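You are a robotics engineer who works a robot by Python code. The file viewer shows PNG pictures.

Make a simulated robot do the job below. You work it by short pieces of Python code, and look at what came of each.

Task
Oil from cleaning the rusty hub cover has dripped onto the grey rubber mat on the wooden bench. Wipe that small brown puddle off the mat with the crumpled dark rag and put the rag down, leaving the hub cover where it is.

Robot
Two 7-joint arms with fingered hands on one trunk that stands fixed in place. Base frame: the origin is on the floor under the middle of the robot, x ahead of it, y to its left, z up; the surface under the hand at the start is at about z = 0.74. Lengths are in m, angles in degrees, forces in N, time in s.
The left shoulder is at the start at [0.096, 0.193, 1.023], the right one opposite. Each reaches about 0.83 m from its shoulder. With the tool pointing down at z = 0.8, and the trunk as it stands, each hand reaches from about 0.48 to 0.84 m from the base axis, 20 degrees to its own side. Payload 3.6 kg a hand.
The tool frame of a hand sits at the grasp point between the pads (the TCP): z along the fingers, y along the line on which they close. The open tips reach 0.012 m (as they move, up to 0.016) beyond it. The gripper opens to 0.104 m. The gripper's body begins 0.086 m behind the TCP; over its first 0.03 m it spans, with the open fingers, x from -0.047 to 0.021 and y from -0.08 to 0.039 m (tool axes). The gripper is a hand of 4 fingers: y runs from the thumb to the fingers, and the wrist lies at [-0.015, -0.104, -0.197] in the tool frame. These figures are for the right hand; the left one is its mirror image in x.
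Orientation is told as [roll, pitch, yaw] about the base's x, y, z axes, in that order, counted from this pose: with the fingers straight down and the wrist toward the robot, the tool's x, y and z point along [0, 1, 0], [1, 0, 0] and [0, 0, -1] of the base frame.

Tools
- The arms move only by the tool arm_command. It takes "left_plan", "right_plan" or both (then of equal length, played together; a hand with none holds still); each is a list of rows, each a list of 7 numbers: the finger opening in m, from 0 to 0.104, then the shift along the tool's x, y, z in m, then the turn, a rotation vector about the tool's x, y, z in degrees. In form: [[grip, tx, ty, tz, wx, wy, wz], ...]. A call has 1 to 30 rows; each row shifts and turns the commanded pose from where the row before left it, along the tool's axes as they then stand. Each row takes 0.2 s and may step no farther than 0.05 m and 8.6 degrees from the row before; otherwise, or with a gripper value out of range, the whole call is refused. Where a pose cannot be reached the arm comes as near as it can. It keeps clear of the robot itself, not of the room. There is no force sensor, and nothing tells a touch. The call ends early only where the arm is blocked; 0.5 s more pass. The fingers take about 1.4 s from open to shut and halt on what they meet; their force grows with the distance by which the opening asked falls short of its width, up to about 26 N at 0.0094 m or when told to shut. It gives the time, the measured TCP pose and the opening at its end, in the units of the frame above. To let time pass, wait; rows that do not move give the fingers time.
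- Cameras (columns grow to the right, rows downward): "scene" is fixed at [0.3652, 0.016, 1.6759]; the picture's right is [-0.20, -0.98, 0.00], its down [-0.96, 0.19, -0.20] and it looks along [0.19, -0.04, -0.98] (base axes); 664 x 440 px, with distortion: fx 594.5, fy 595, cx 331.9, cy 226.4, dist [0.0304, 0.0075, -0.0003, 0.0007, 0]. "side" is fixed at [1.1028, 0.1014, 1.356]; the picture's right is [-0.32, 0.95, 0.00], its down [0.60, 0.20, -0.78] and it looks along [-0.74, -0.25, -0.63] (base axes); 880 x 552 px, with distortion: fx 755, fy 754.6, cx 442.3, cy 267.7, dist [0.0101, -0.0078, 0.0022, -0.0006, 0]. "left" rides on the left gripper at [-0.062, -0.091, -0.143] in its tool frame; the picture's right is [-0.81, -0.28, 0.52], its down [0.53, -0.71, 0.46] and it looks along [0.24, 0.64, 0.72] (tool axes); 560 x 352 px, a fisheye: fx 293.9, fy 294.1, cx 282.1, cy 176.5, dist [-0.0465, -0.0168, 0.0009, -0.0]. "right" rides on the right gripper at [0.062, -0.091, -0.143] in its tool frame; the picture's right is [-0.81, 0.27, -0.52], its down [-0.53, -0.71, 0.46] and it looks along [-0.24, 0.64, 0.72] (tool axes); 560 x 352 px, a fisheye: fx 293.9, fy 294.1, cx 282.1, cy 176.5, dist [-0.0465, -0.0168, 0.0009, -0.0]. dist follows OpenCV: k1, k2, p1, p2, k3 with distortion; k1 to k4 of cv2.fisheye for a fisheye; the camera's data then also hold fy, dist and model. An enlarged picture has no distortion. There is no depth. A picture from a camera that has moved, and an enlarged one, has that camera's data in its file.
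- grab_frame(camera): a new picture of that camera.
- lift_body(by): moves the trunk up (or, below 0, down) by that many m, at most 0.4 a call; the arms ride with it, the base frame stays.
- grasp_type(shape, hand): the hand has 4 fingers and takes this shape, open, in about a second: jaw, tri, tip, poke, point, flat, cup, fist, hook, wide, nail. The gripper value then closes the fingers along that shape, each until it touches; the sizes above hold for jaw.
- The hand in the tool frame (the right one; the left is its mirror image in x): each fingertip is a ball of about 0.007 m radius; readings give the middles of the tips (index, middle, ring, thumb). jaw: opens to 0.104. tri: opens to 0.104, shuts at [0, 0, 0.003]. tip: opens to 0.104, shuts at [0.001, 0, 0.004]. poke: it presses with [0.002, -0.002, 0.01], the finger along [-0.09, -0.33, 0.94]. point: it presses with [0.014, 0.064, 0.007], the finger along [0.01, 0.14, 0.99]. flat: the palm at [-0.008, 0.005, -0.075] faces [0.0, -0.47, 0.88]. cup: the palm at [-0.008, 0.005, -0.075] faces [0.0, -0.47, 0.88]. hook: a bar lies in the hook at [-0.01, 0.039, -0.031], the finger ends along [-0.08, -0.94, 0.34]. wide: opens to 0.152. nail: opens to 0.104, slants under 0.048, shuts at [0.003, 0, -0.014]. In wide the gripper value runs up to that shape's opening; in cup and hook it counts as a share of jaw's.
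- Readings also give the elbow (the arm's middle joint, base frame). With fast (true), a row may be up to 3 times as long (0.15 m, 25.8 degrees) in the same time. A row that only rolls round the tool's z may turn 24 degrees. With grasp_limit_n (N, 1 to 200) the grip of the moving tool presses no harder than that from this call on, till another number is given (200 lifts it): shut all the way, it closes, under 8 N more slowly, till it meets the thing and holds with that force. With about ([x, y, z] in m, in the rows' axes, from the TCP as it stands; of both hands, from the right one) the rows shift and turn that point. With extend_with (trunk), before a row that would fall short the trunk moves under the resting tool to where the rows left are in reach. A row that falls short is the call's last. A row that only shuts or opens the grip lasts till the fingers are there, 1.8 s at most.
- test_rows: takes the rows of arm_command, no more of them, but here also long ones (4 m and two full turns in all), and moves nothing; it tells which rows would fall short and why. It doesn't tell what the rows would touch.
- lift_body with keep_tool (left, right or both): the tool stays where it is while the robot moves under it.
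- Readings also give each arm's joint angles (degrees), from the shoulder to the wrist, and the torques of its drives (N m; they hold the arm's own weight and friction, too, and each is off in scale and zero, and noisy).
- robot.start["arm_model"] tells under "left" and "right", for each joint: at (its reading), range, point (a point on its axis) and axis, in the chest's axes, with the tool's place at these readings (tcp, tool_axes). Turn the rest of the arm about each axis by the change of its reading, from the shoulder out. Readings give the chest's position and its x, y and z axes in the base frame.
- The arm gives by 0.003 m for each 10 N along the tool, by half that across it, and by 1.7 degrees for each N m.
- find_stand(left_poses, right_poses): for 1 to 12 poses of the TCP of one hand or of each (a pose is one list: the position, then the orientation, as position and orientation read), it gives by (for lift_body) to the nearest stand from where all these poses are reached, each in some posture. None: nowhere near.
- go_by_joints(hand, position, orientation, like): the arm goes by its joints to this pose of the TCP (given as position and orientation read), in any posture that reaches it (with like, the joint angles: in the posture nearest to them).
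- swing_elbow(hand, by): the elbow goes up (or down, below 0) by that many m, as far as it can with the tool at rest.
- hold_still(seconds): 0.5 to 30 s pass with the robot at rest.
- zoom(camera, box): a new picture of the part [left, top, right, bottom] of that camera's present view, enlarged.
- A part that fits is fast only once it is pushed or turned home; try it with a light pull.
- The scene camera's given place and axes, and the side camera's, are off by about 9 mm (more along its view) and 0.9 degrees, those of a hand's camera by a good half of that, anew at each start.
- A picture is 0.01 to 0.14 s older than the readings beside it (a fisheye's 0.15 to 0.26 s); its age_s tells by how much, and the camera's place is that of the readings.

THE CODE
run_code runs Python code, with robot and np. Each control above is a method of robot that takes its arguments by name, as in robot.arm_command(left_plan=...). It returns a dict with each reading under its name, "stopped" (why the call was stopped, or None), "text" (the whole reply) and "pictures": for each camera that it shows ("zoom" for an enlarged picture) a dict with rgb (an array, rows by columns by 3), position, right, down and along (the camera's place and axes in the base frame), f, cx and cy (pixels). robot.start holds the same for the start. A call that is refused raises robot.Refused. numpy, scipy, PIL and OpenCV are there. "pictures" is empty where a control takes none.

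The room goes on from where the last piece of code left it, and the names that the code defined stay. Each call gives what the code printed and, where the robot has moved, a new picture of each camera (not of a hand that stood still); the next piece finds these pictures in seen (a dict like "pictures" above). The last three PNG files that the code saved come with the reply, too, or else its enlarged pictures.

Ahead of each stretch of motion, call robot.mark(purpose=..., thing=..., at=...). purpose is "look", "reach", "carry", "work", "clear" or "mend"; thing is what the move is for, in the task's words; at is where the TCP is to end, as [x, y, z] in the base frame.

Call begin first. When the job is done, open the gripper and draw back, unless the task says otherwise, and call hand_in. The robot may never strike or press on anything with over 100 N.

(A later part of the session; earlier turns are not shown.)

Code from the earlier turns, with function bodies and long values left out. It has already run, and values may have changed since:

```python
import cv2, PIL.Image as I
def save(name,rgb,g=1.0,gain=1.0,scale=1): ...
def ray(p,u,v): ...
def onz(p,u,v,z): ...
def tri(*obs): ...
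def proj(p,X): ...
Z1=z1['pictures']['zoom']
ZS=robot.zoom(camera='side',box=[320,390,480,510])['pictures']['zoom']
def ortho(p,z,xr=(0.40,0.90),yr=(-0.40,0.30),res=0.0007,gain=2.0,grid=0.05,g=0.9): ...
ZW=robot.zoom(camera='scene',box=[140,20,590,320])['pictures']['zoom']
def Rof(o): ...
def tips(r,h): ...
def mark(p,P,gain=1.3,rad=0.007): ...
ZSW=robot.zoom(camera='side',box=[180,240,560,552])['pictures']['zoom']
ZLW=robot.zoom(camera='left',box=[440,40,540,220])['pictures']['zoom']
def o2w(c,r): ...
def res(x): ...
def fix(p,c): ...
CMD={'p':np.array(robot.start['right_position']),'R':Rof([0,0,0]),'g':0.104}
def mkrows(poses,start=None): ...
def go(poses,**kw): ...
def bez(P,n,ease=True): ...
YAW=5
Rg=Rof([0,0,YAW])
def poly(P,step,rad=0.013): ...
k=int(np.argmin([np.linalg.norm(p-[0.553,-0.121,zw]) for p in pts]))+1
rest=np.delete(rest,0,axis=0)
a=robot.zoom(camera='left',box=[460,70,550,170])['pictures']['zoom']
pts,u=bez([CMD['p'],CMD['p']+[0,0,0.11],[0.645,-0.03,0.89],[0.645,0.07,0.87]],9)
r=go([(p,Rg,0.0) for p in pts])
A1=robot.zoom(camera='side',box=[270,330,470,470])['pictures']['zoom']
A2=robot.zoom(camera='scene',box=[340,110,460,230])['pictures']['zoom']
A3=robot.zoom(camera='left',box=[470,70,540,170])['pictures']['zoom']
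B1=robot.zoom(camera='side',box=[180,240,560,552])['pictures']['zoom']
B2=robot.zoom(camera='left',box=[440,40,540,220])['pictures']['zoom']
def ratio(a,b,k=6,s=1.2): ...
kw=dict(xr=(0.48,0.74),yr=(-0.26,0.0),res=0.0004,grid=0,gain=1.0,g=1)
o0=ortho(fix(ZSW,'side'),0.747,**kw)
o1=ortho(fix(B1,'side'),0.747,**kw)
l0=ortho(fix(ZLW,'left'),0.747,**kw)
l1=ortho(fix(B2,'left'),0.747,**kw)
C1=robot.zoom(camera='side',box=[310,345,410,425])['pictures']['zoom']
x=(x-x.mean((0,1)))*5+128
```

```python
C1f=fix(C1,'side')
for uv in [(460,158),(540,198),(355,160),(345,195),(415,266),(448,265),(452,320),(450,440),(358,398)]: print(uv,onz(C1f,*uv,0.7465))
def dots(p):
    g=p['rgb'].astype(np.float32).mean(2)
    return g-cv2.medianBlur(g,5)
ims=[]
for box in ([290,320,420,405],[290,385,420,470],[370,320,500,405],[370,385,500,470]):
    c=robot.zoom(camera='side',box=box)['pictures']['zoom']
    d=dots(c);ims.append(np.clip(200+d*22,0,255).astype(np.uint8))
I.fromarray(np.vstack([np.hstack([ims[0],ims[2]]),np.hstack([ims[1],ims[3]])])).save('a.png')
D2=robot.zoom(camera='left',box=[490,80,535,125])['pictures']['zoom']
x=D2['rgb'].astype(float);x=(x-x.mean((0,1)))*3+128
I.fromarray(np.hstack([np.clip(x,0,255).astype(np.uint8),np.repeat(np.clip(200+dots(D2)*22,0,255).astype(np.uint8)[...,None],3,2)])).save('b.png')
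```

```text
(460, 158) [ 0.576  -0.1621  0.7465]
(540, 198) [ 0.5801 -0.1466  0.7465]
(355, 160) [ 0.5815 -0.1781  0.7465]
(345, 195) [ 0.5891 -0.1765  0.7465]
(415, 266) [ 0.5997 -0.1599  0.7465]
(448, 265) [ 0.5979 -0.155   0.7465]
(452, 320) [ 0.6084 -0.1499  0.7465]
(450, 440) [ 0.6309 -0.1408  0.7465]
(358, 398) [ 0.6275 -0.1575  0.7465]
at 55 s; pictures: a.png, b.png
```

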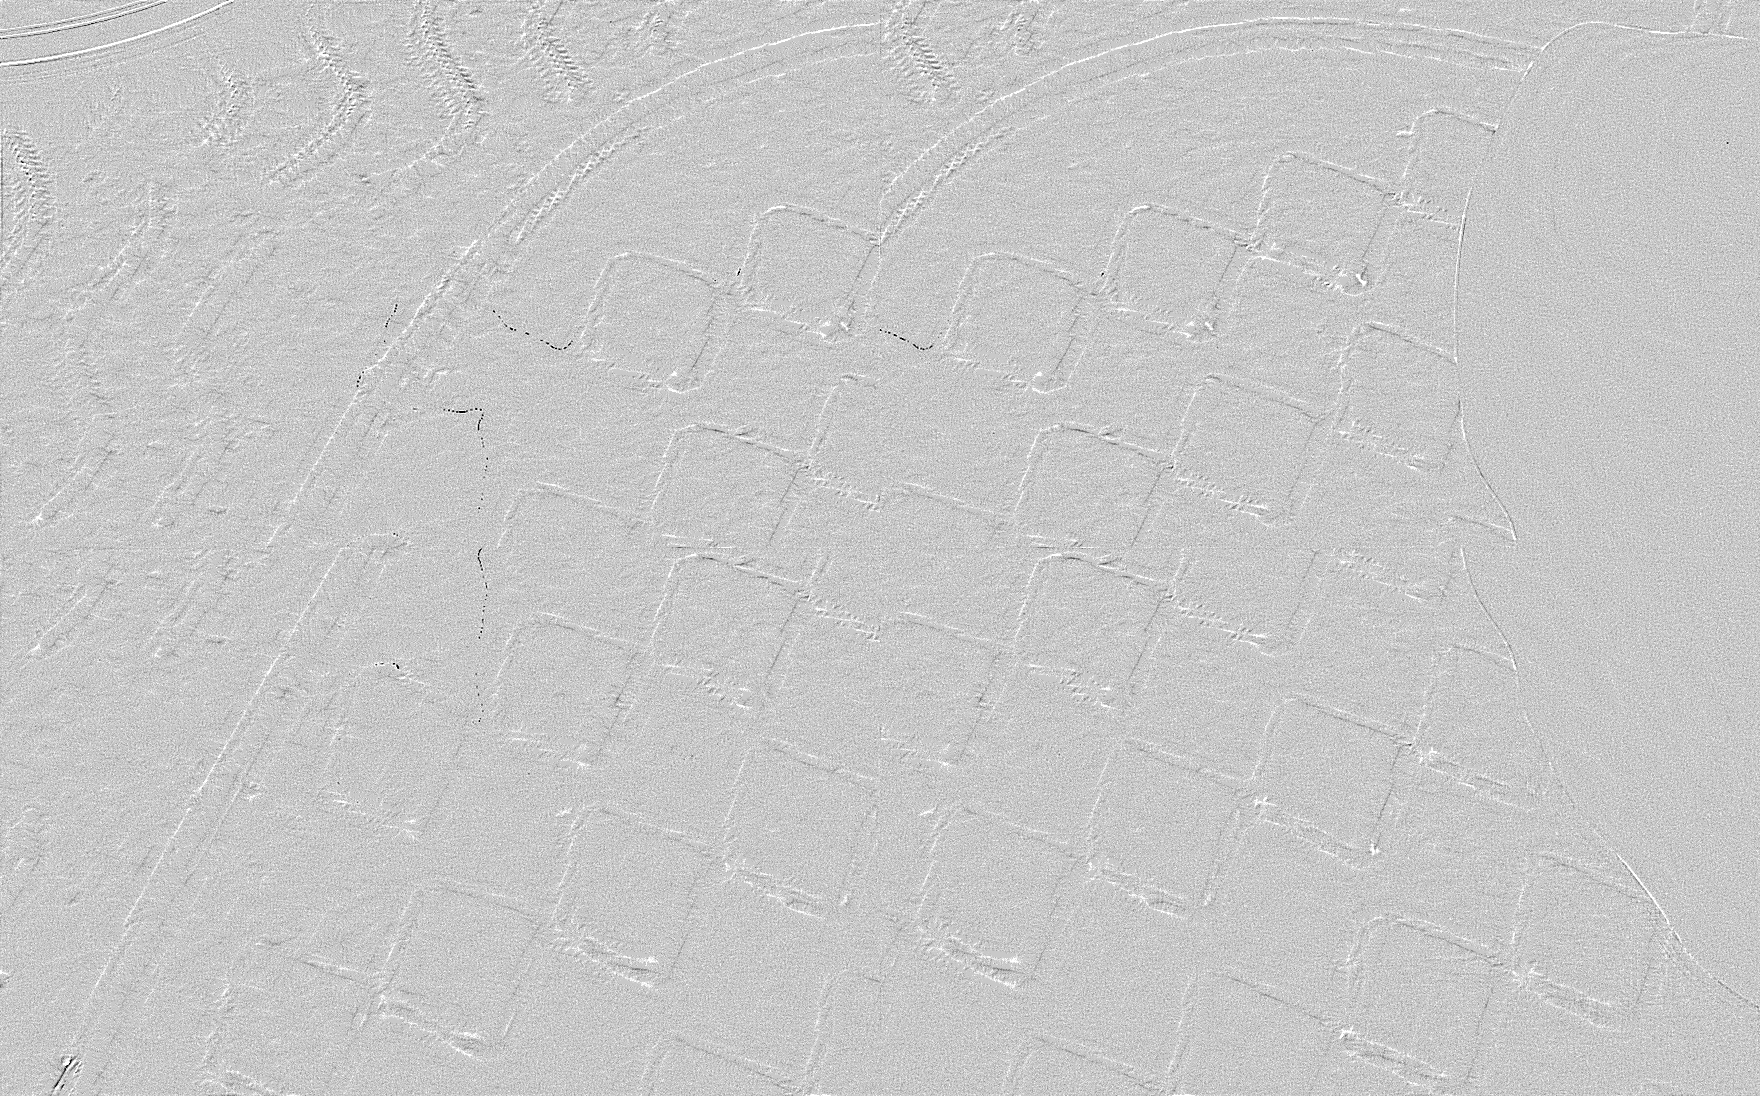

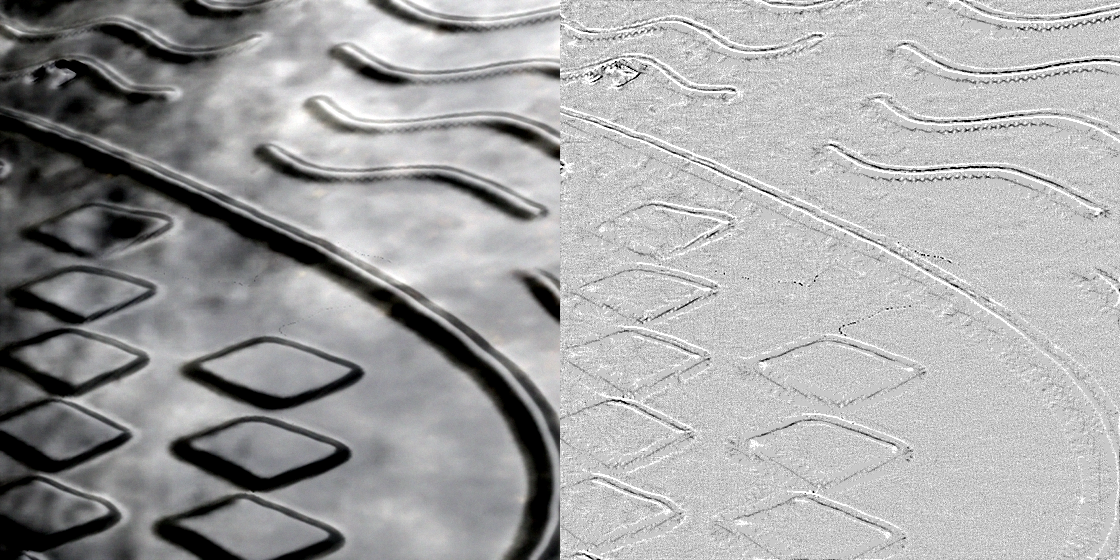

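```python
def ratio2(a,b,k=20,s=2.0,S=30):
    a=cv2.GaussianBlur(a.astype(np.float32),(0,0),s)+2;b=cv2.GaussianBlur(b.astype(np.float32),(0,0),s)+2
    d=np.log(b/a);d-=np.median(d.reshape(-1,3),0)
    dc=np.clip(d,-0.04,0.04);d=d-cv2.GaussianBlur(dc,(0,0),S)
    return np.clip(128+d*128*k,0,255).astype(np.uint8)
ZS2=robot.zoom(camera='side',box=[320,390,480,510])['pictures']['zoom']
I.fromarray(ratio2(ZS['rgb'],ZS2['rgb'])).save('a.png')
I.fromarray(cv2.resize(ratio2(Z1['rgb'],A2['rgb']),None,fx=1.5,fy=1.5)).save('b.png')
I.fromarray(cv2.resize(ratio2(o0,o1,k=16,s=2.5),None,fx=1.4,fy=1.4)).save('c.png')
```

```text
at 55 s; pictures: a.png, b.png, c.png
```

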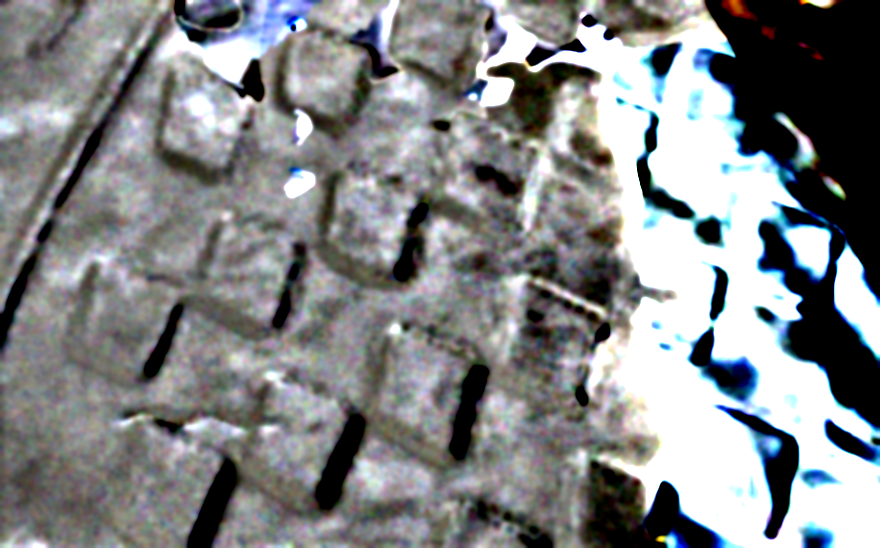

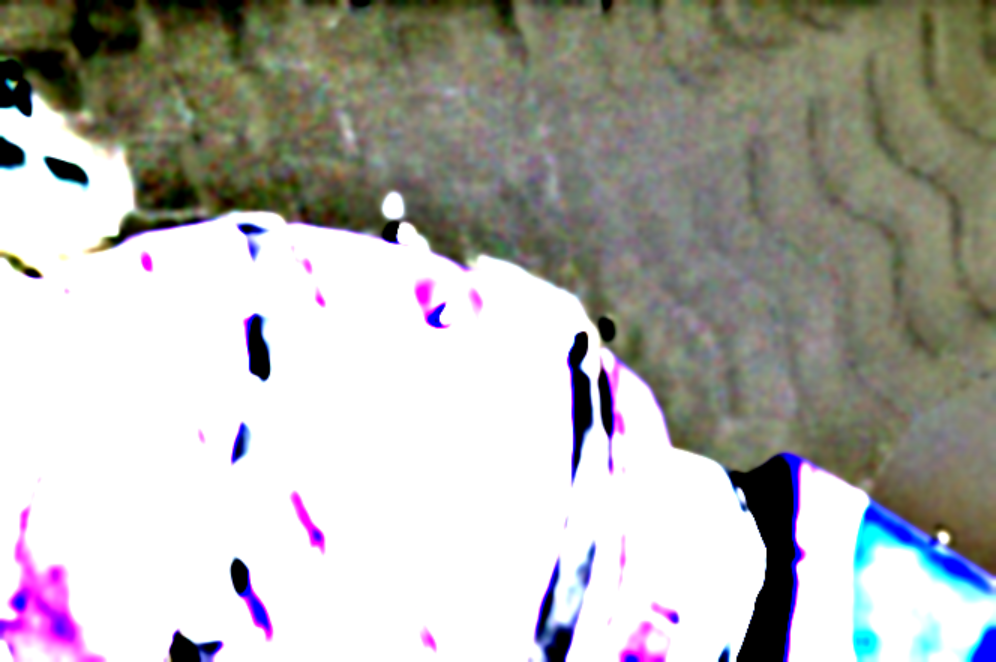

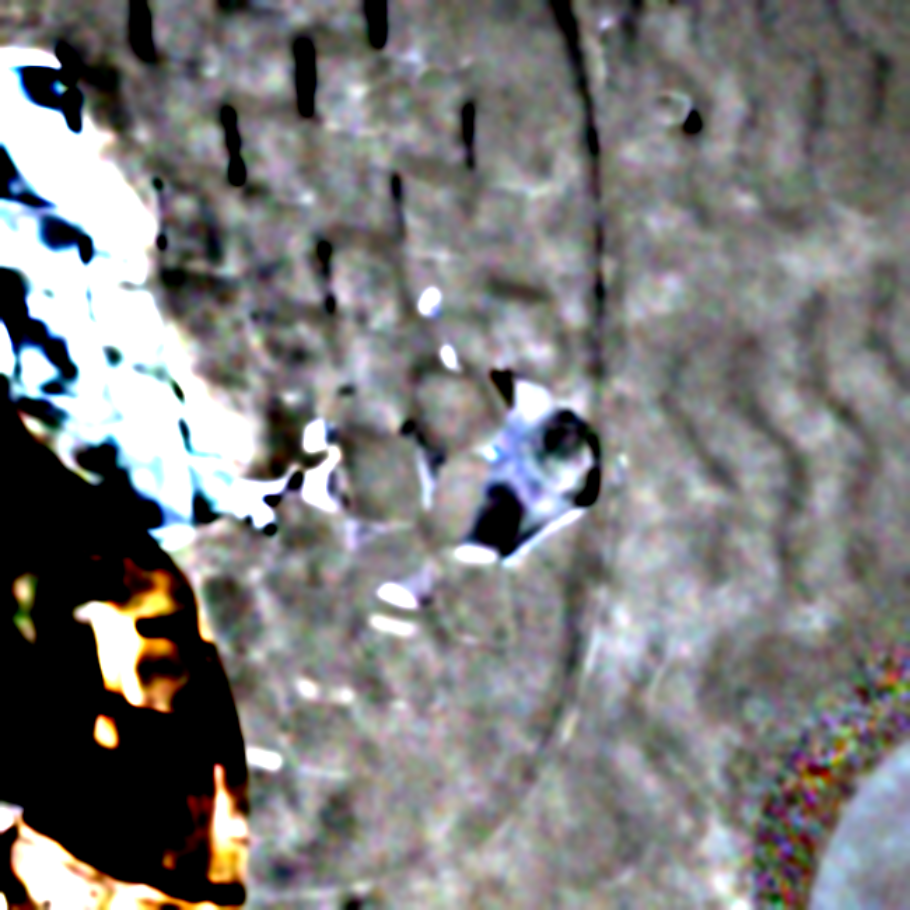

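```python
L0=np.array([0.575,-0.165,0.762])
robot.mark(purpose='carry',thing='crumpled dark rag',at=[float(a) for a in L0])
pts,u=bez([CMD['p'],[0.62,-0.05,0.875],[L0[0],L0[1],0.87],L0],12)
r=go([(p,Rg,0.0) for p in pts])
a=robot.zoom(camera='side',box=[180,270,580,522])['pictures']['zoom'];save('a.png',a['rgb'],0.9,2.0)
a=robot.zoom(camera='side',box=[280,370,400,445])['pictures']['zoom'];save('b.png',a['rgb'],0.7,2.0)
a=robot.zoom(camera='left',box=[460,70,550,170])['pictures']['zoom'];save('c.png',a['rgb'],0.9,1.4,1.5)
```

```text
cmd [ 0.575 -0.165  0.762] meas [0.5727, -0.1617, 0.7631] [0.0, -0.2, 5.1] grip 0.0002 stop None t 57.9
   tq [12.48, 2.14, 6.2, 1.67, -0.33, 0.15, 0.05] q [99.4, 50.4, -67.7, 113.2, 44.4, -75.0, 55.5]
at 58 s; pictures: scene, right, side, a.png, b.png, c.png
```

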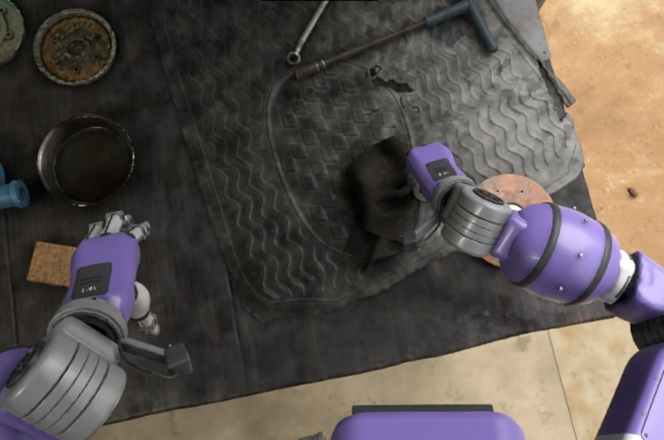

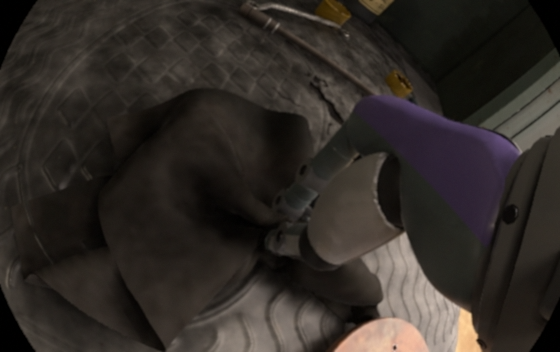

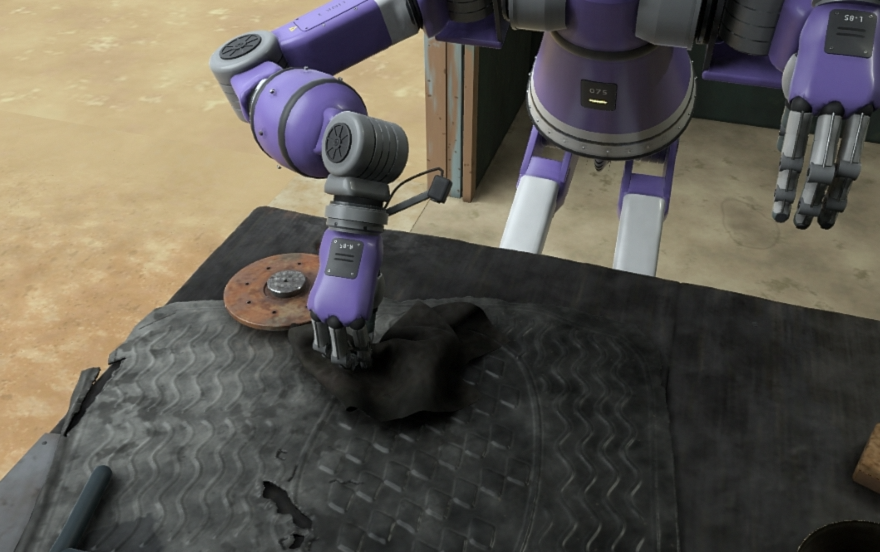

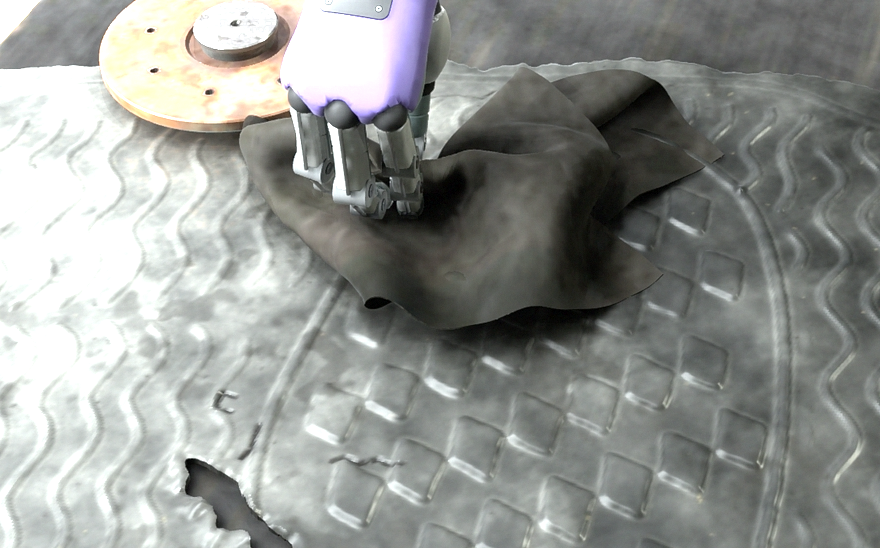

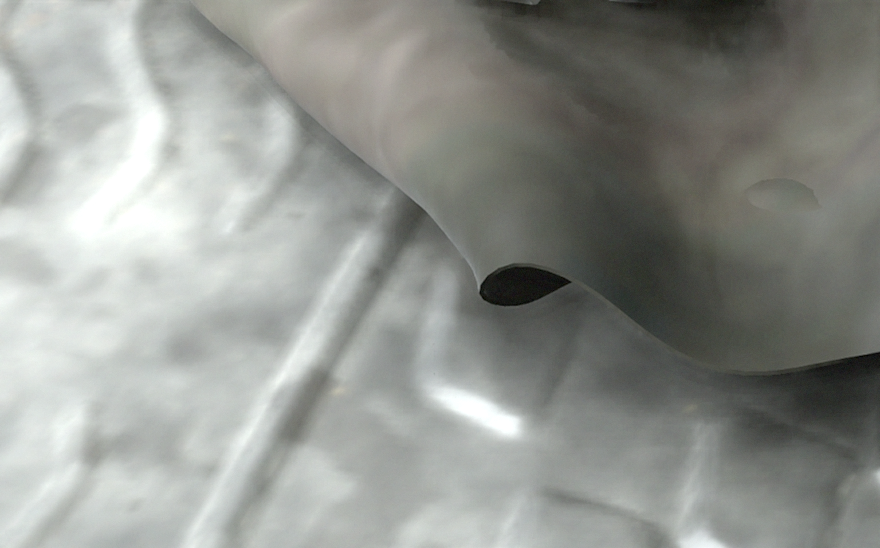

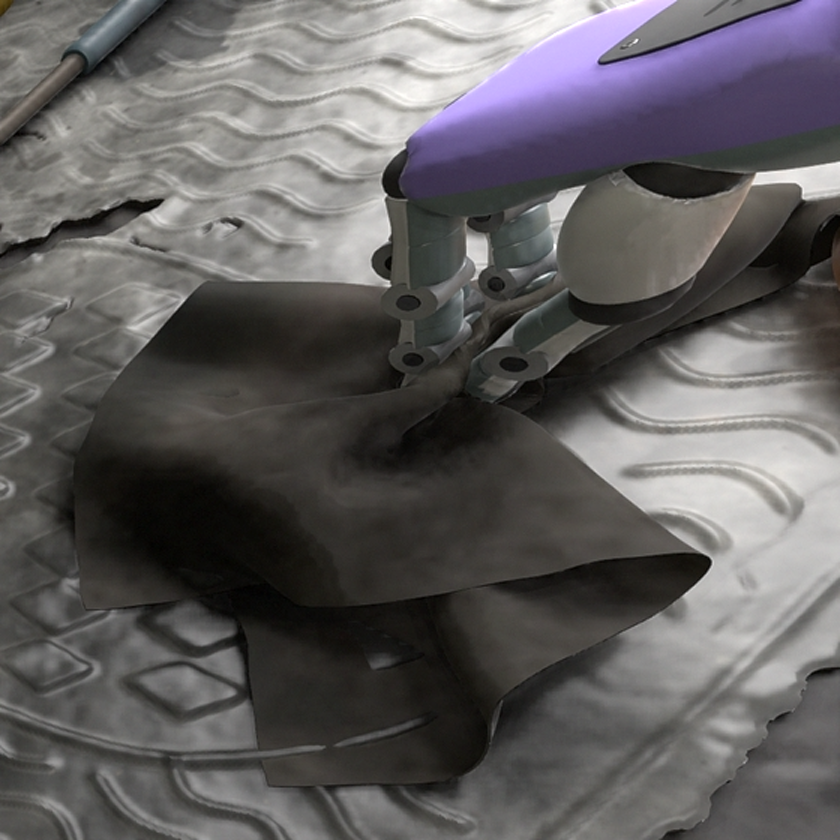

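```python
zw=0.7558
pts=poly([CMD['p'],[0.579,-0.178,zw],[0.662,-0.180,zw],[0.662,-0.160,zw],[0.558,-0.160,zw],[0.558,-0.140,zw],[0.668,-0.140,zw],[0.668,-0.119,zw],[0.553,-0.119,zw],[0.553,-0.095,zw],[0.655,-0.092,zw]],0.0118)
k=int(np.argmin([np.linalg.norm(p-[0.558,-0.15,zw]) for p in pts]))+1
k=max(k,len(pts)-30);print(len(pts),k)
assert k<=30
robot.mark(purpose='work',thing='small brown puddle',at=[float(a) for a in pts[-1]])
r=go([(p,Rg,0.0) for p in pts[:k]])
ok=r['stopped'] is None and r['right_position'][2]-zw<0.008
if ok: r=go([(p,Rg,0.0) for p in pts[k:]])
print(ok,r['right_fingertips'])
```

```text
49 19
cmd [ 0.5601 -0.1436  0.7558] meas [0.5582, -0.1433, 0.7589] [-0.1, -0.3, 4.9] grip 0.0002 stop None t 62.1
   tq [10.79, 1.25, 5.19, 1.47, 0.02, 0.47, 0.16] q [98.5, 49.0, -68.5, 116.5, 41.7, -77.8, 59.4]
cmd [ 0.655  -0.092   0.7558] meas [0.6528, -0.0912, 0.759] [0.0, 0.0, 5.2] grip 0.0002 stop None t 69.0
   tq [14.16, 1.87, 5.36, 0.49, -0.85, 0.32, 0.04] q [104.7, 31.3, -69.9, 90.0, 42.9, -73.6, 51.2]
True [[0.0074, 0.0038, 0.0054], [-0.0103, 0.0044, 0.0046], [-0.0281, 0.0, 0.0013], [0.0002, -0.0081, 0.0027]]
at 69 s; pictures: scene, right, side
```

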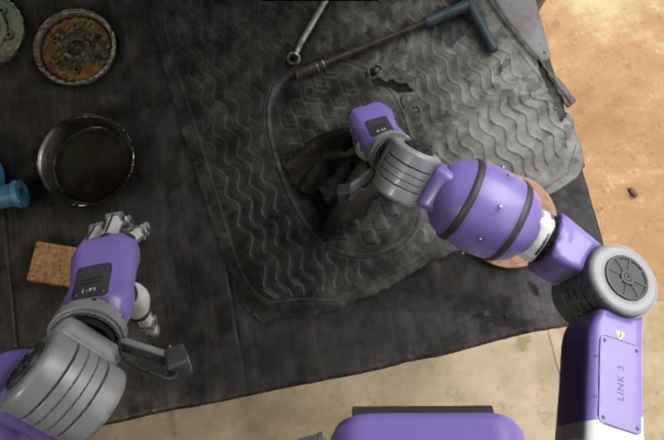

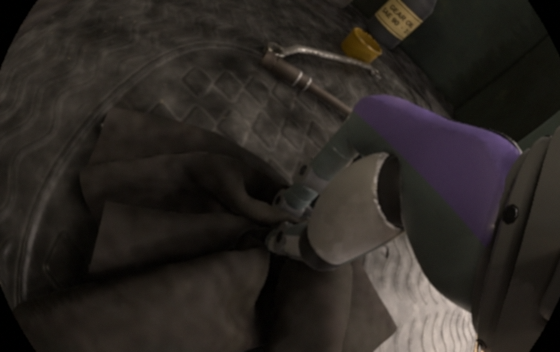

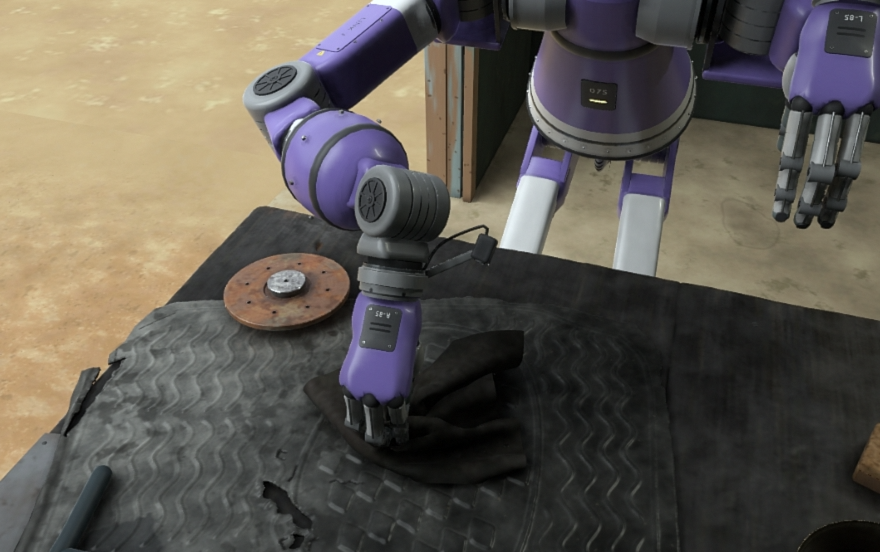

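```python
P1=np.array([0.64,0.085,0.778])
robot.mark(purpose='carry',thing='crumpled dark rag',at=[float(a) for a in P1])
pts,u=bez([CMD['p'],CMD['p']+[0,0,0.16],[P1[0],P1[1],0.93],P1],14)
r=go([(p,Rg,0.0) for p in pts])
A1=robot.zoom(camera='side',box=[270,330,470,470])['pictures']['zoom'];save('b.png',A1['rgb'],0.9,1.8)
ims=[]
for box in ([290,320,420,405],[290,385,420,470],[370,320,500,405],[370,385,500,470]):
    c=robot.zoom(camera='side',box=box)['pictures']['zoom']
    d=dots(c);ims.append(np.clip(200+d*22,0,255).astype(np.uint8))
I.fromarray(np.vstack([np.hstack([ims[0],ims[2]]),np.hstack([ims[1],ims[3]])])).save('a.png')
A3=robot.zoom(camera='left',box=[470,70,540,170])['pictures']['zoom'];save('c.png',A3['rgb'],0.9,1.2,1.5)
```

```text
cmd [0.64  0.085 0.778] meas [0.6384, 0.083, 0.7768] [0.0, -0.1, 5.1] grip 0.0002 stop None t 72.8
   tq [16.47, -0.99, 6.26, 2.29, -0.63, 0.23, 0.1] q [110.4, 5.5, -75.4, 76.2, 38.1, -80.5, 62.6]
at 73 s; pictures: scene, right, side, b.png, a.png, c.png
```

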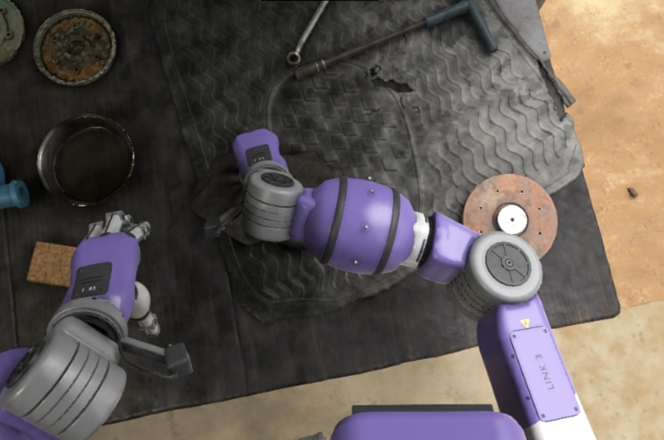

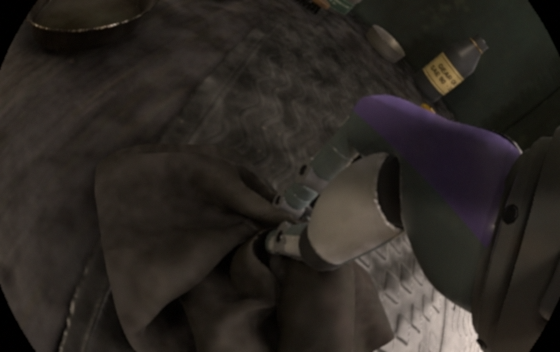

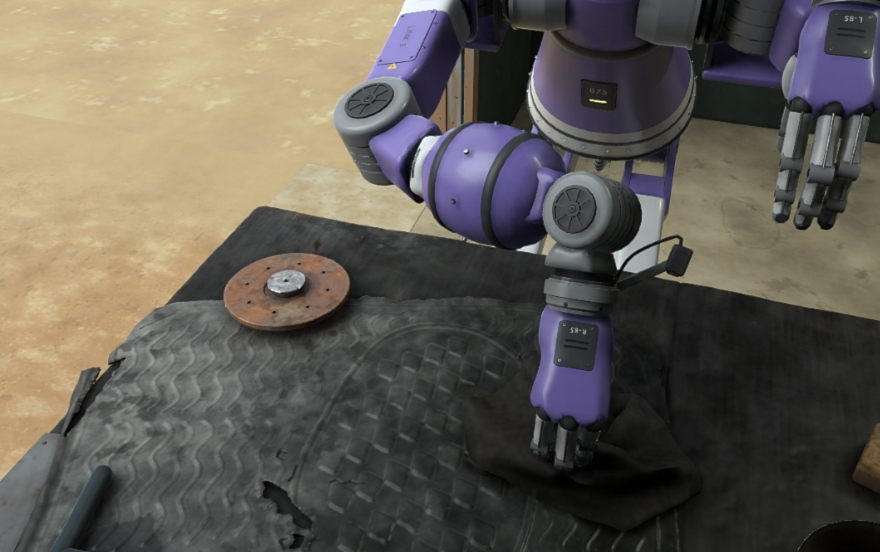

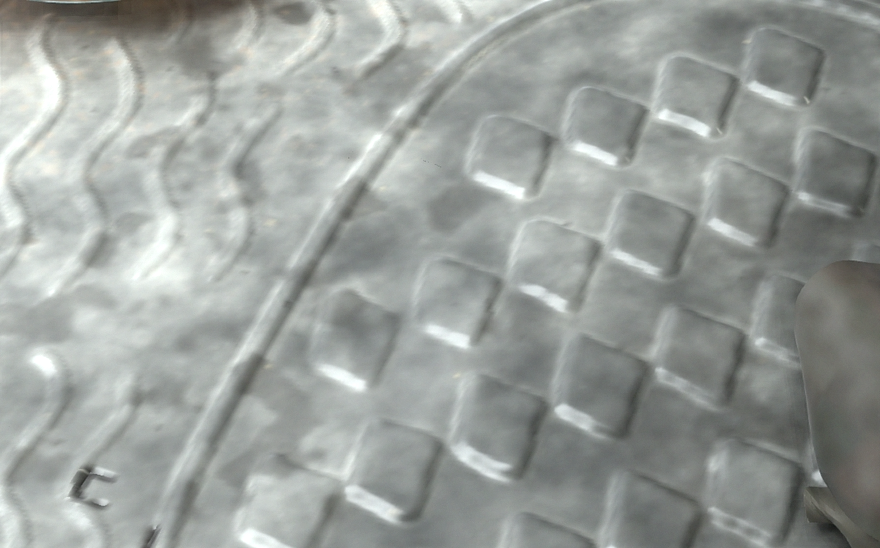

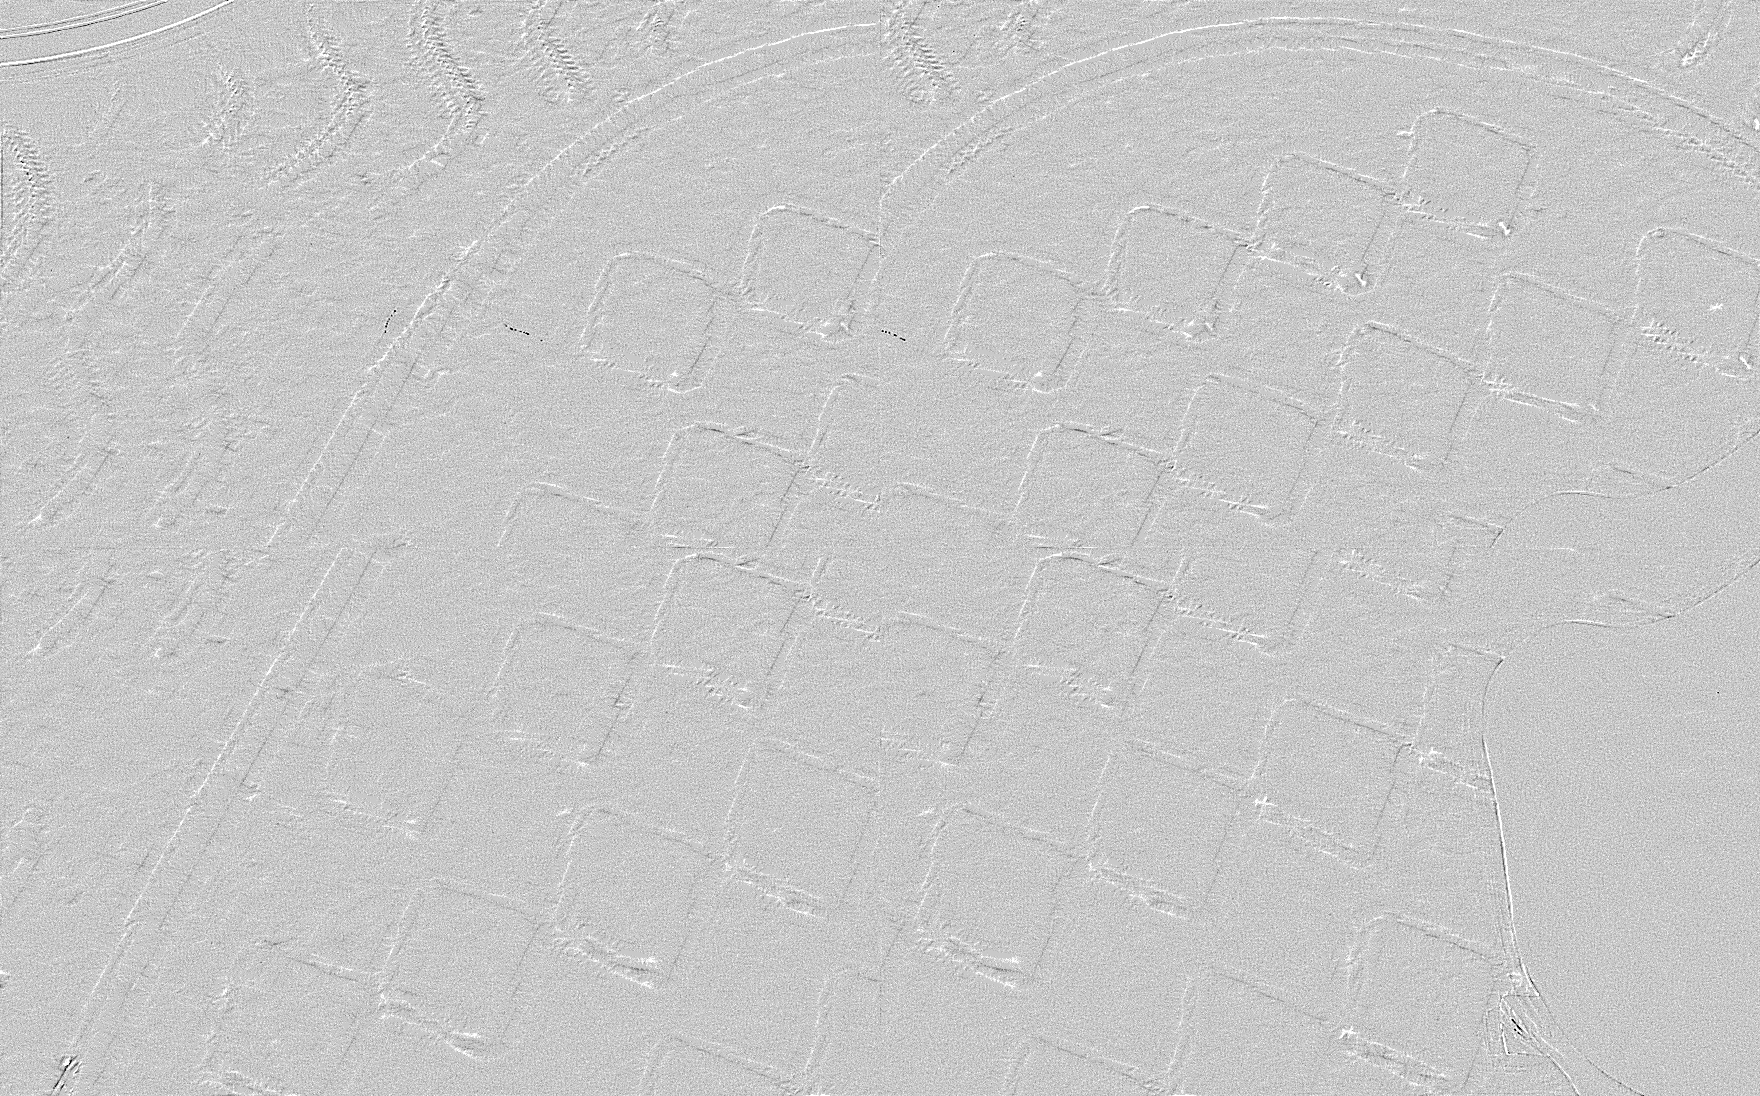

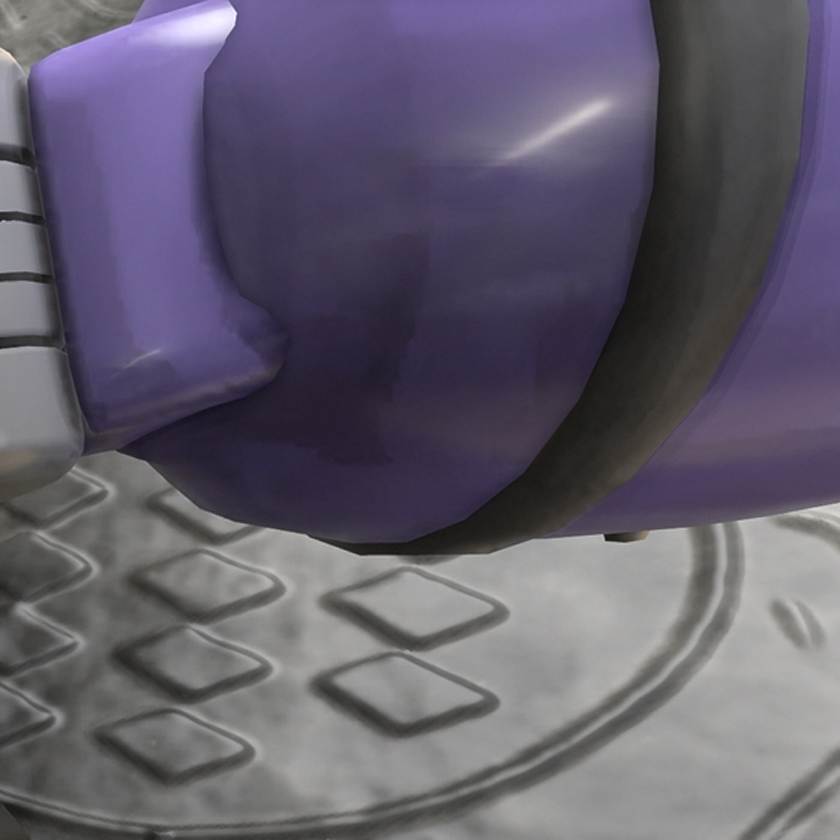

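```python
H=np.array([0.52,-0.24,0.96])
robot.mark(purpose='clear',thing='crumpled dark rag',at=[float(a) for a in H])
p=CMD['p'].copy()
r=go([(p,Rg,0.06),(p+[0,0,0.012],Rg,0.07),(p+[0,0,0.035],Rg,0.085),(p+[-0.002,-0.003,0.065],Rg,0.10),(p+[-0.006,-0.012,0.092],Rg,0.104)])
```

```text
cmd [0.634 0.073 0.87 ] meas [0.6324, 0.0721, 0.8691] [0.0, -0.2, 5.1] grip 0.0984 stop None t 75.2
   tq [17.1, -0.18, 6.26, 1.77, -0.58, 0.29, 0.09] q [118.2, 6.7, -69.7, 79.7, 44.6, -89.3, 59.7]
at 75 s; pictures: scene, right, side
```

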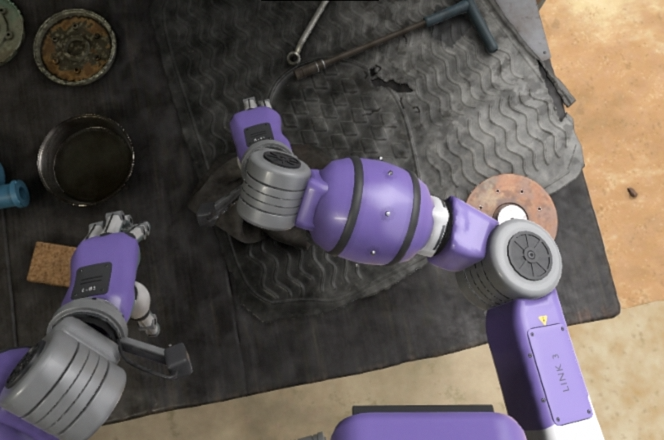

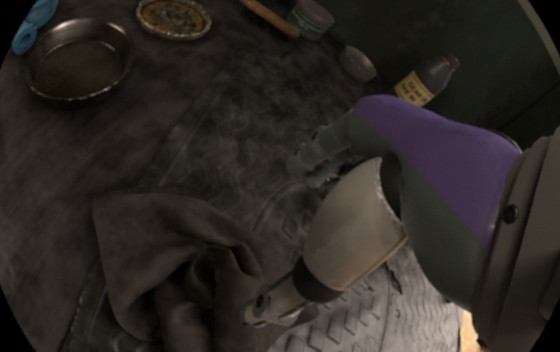

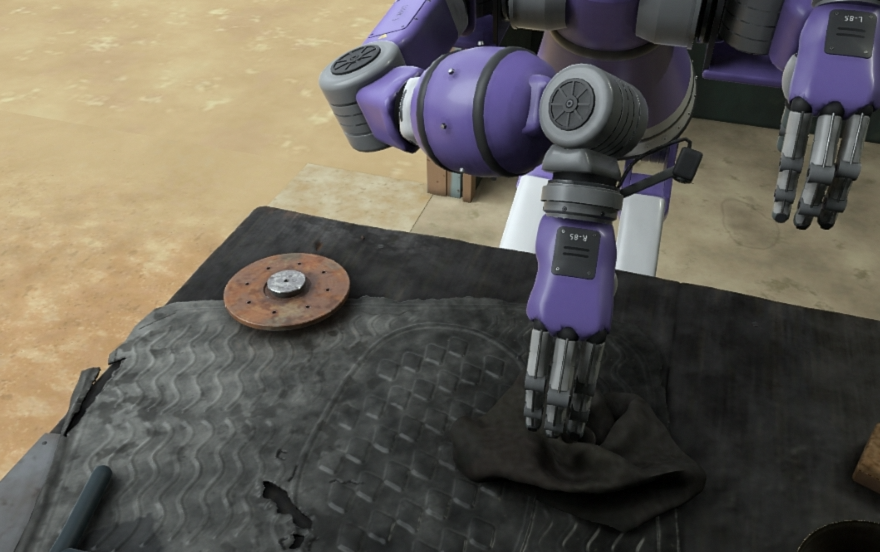

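```python
pts,u=bez([CMD['p'],[0.61,0.01,0.94],H],10)
r=go([(p,Rof([0,0,YAW*(1-a)]),0.104) for p,a in zip(pts,u)])
E1=robot.zoom(camera='scene',box=[340,110,460,230])['pictures']['zoom']
I.fromarray(np.clip(np.hstack([Z1['rgb'],E1['rgb']])*1.6,0,255).astype(np.uint8)).save('a.png')
E2=robot.zoom(camera='scene',box=[140,20,590,320])['pictures']['zoom']
I.fromarray(np.hstack([np.clip(E2['rgb']*1.7,0,255).astype(np.uint8),ratio(ZW['rgb'],E2['rgb'],4)])).save('b.png')
E3=robot.zoom(camera='right',box=[90,90,250,280])['pictures']['zoom'];save('c.png',E3['rgb'],0.9,1.4,1.5)
```

```text
cmd [ 0.52 -0.24  0.96] meas [0.5173, -0.2392, 0.9587] [0.1, -0.2, 0.0] grip 0.0985 stop None t 77.7
   tq [11.59, 1.29, 5.77, -0.83, -0.51, 0.36, 0.1] q [114.2, 61.0, -47.7, 120.6, 69.5, -97.9, 49.5]
at 78 s; pictures: scene, right, side, a.png, b.png, c.png
```

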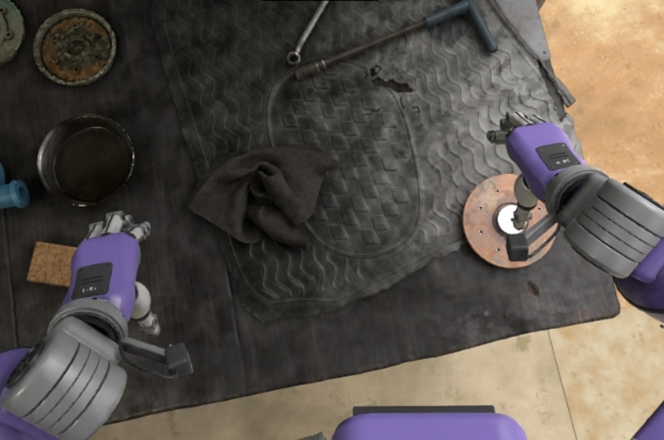

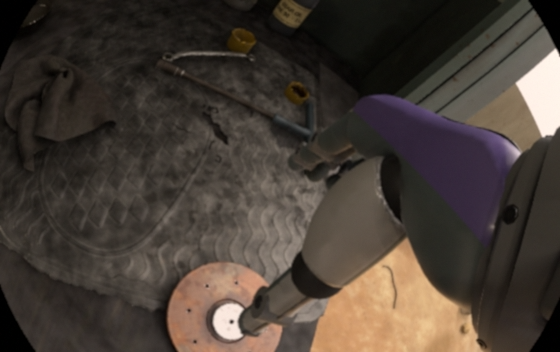

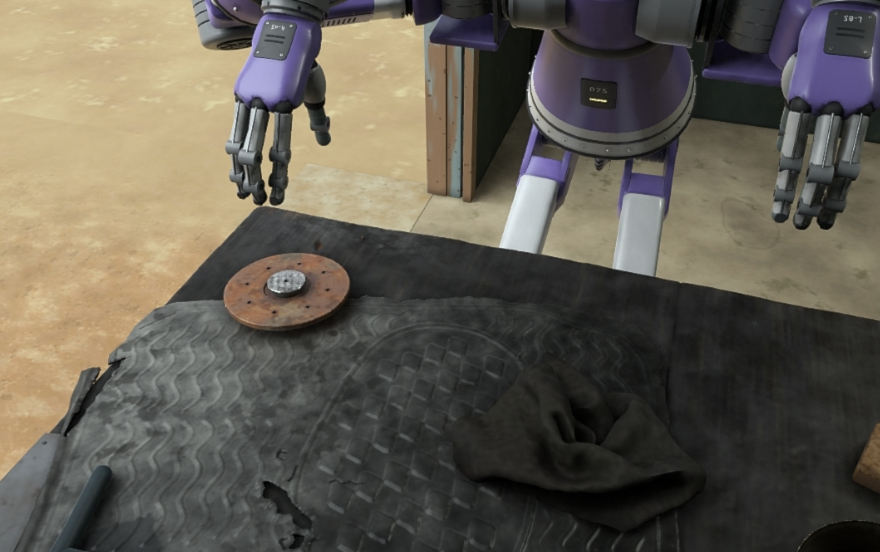

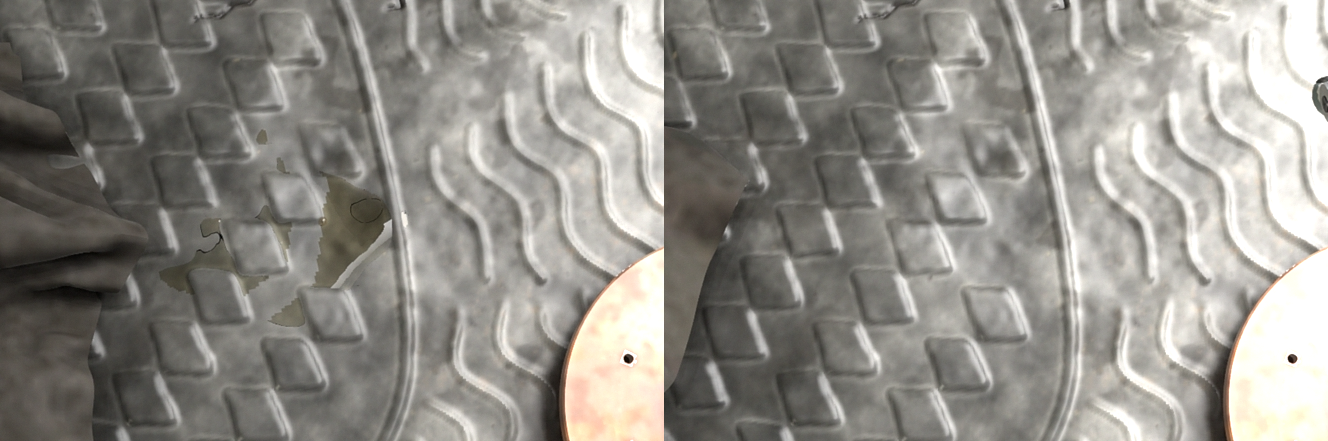

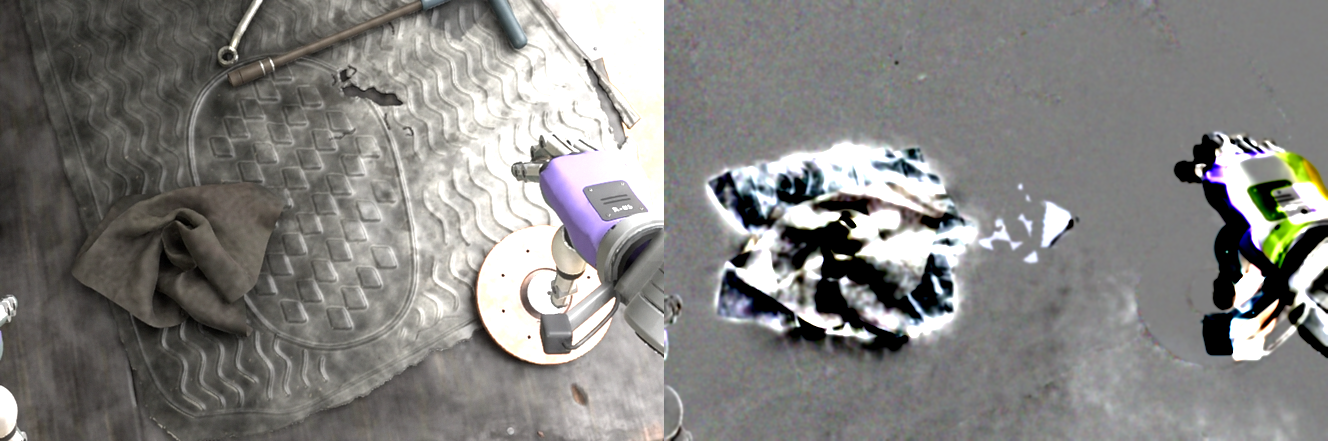

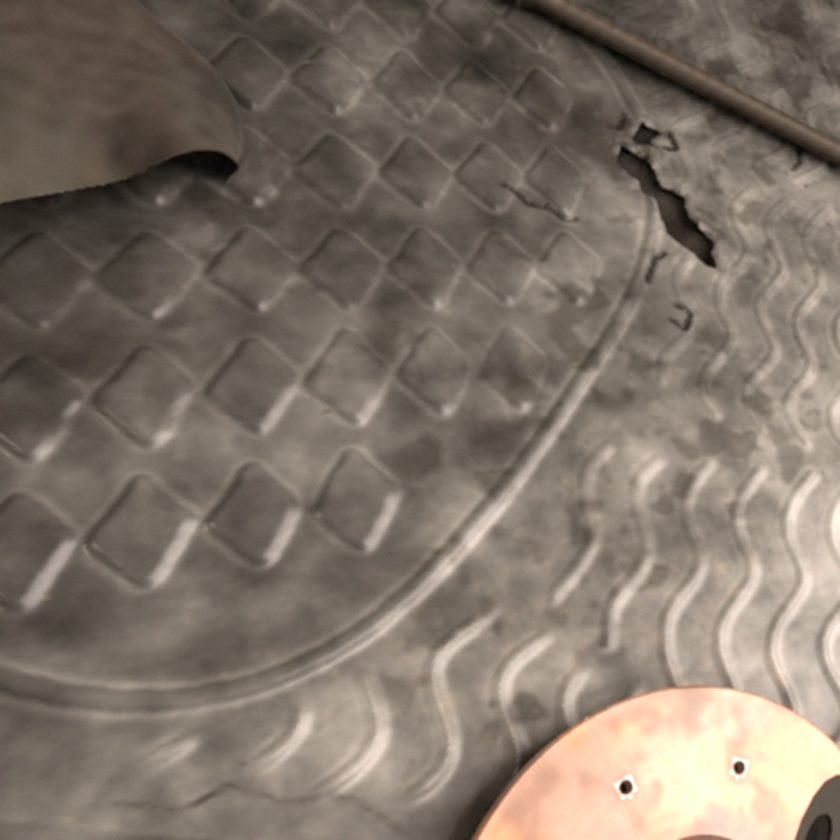

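Request:
hand_in()

```text
Handed in.
```

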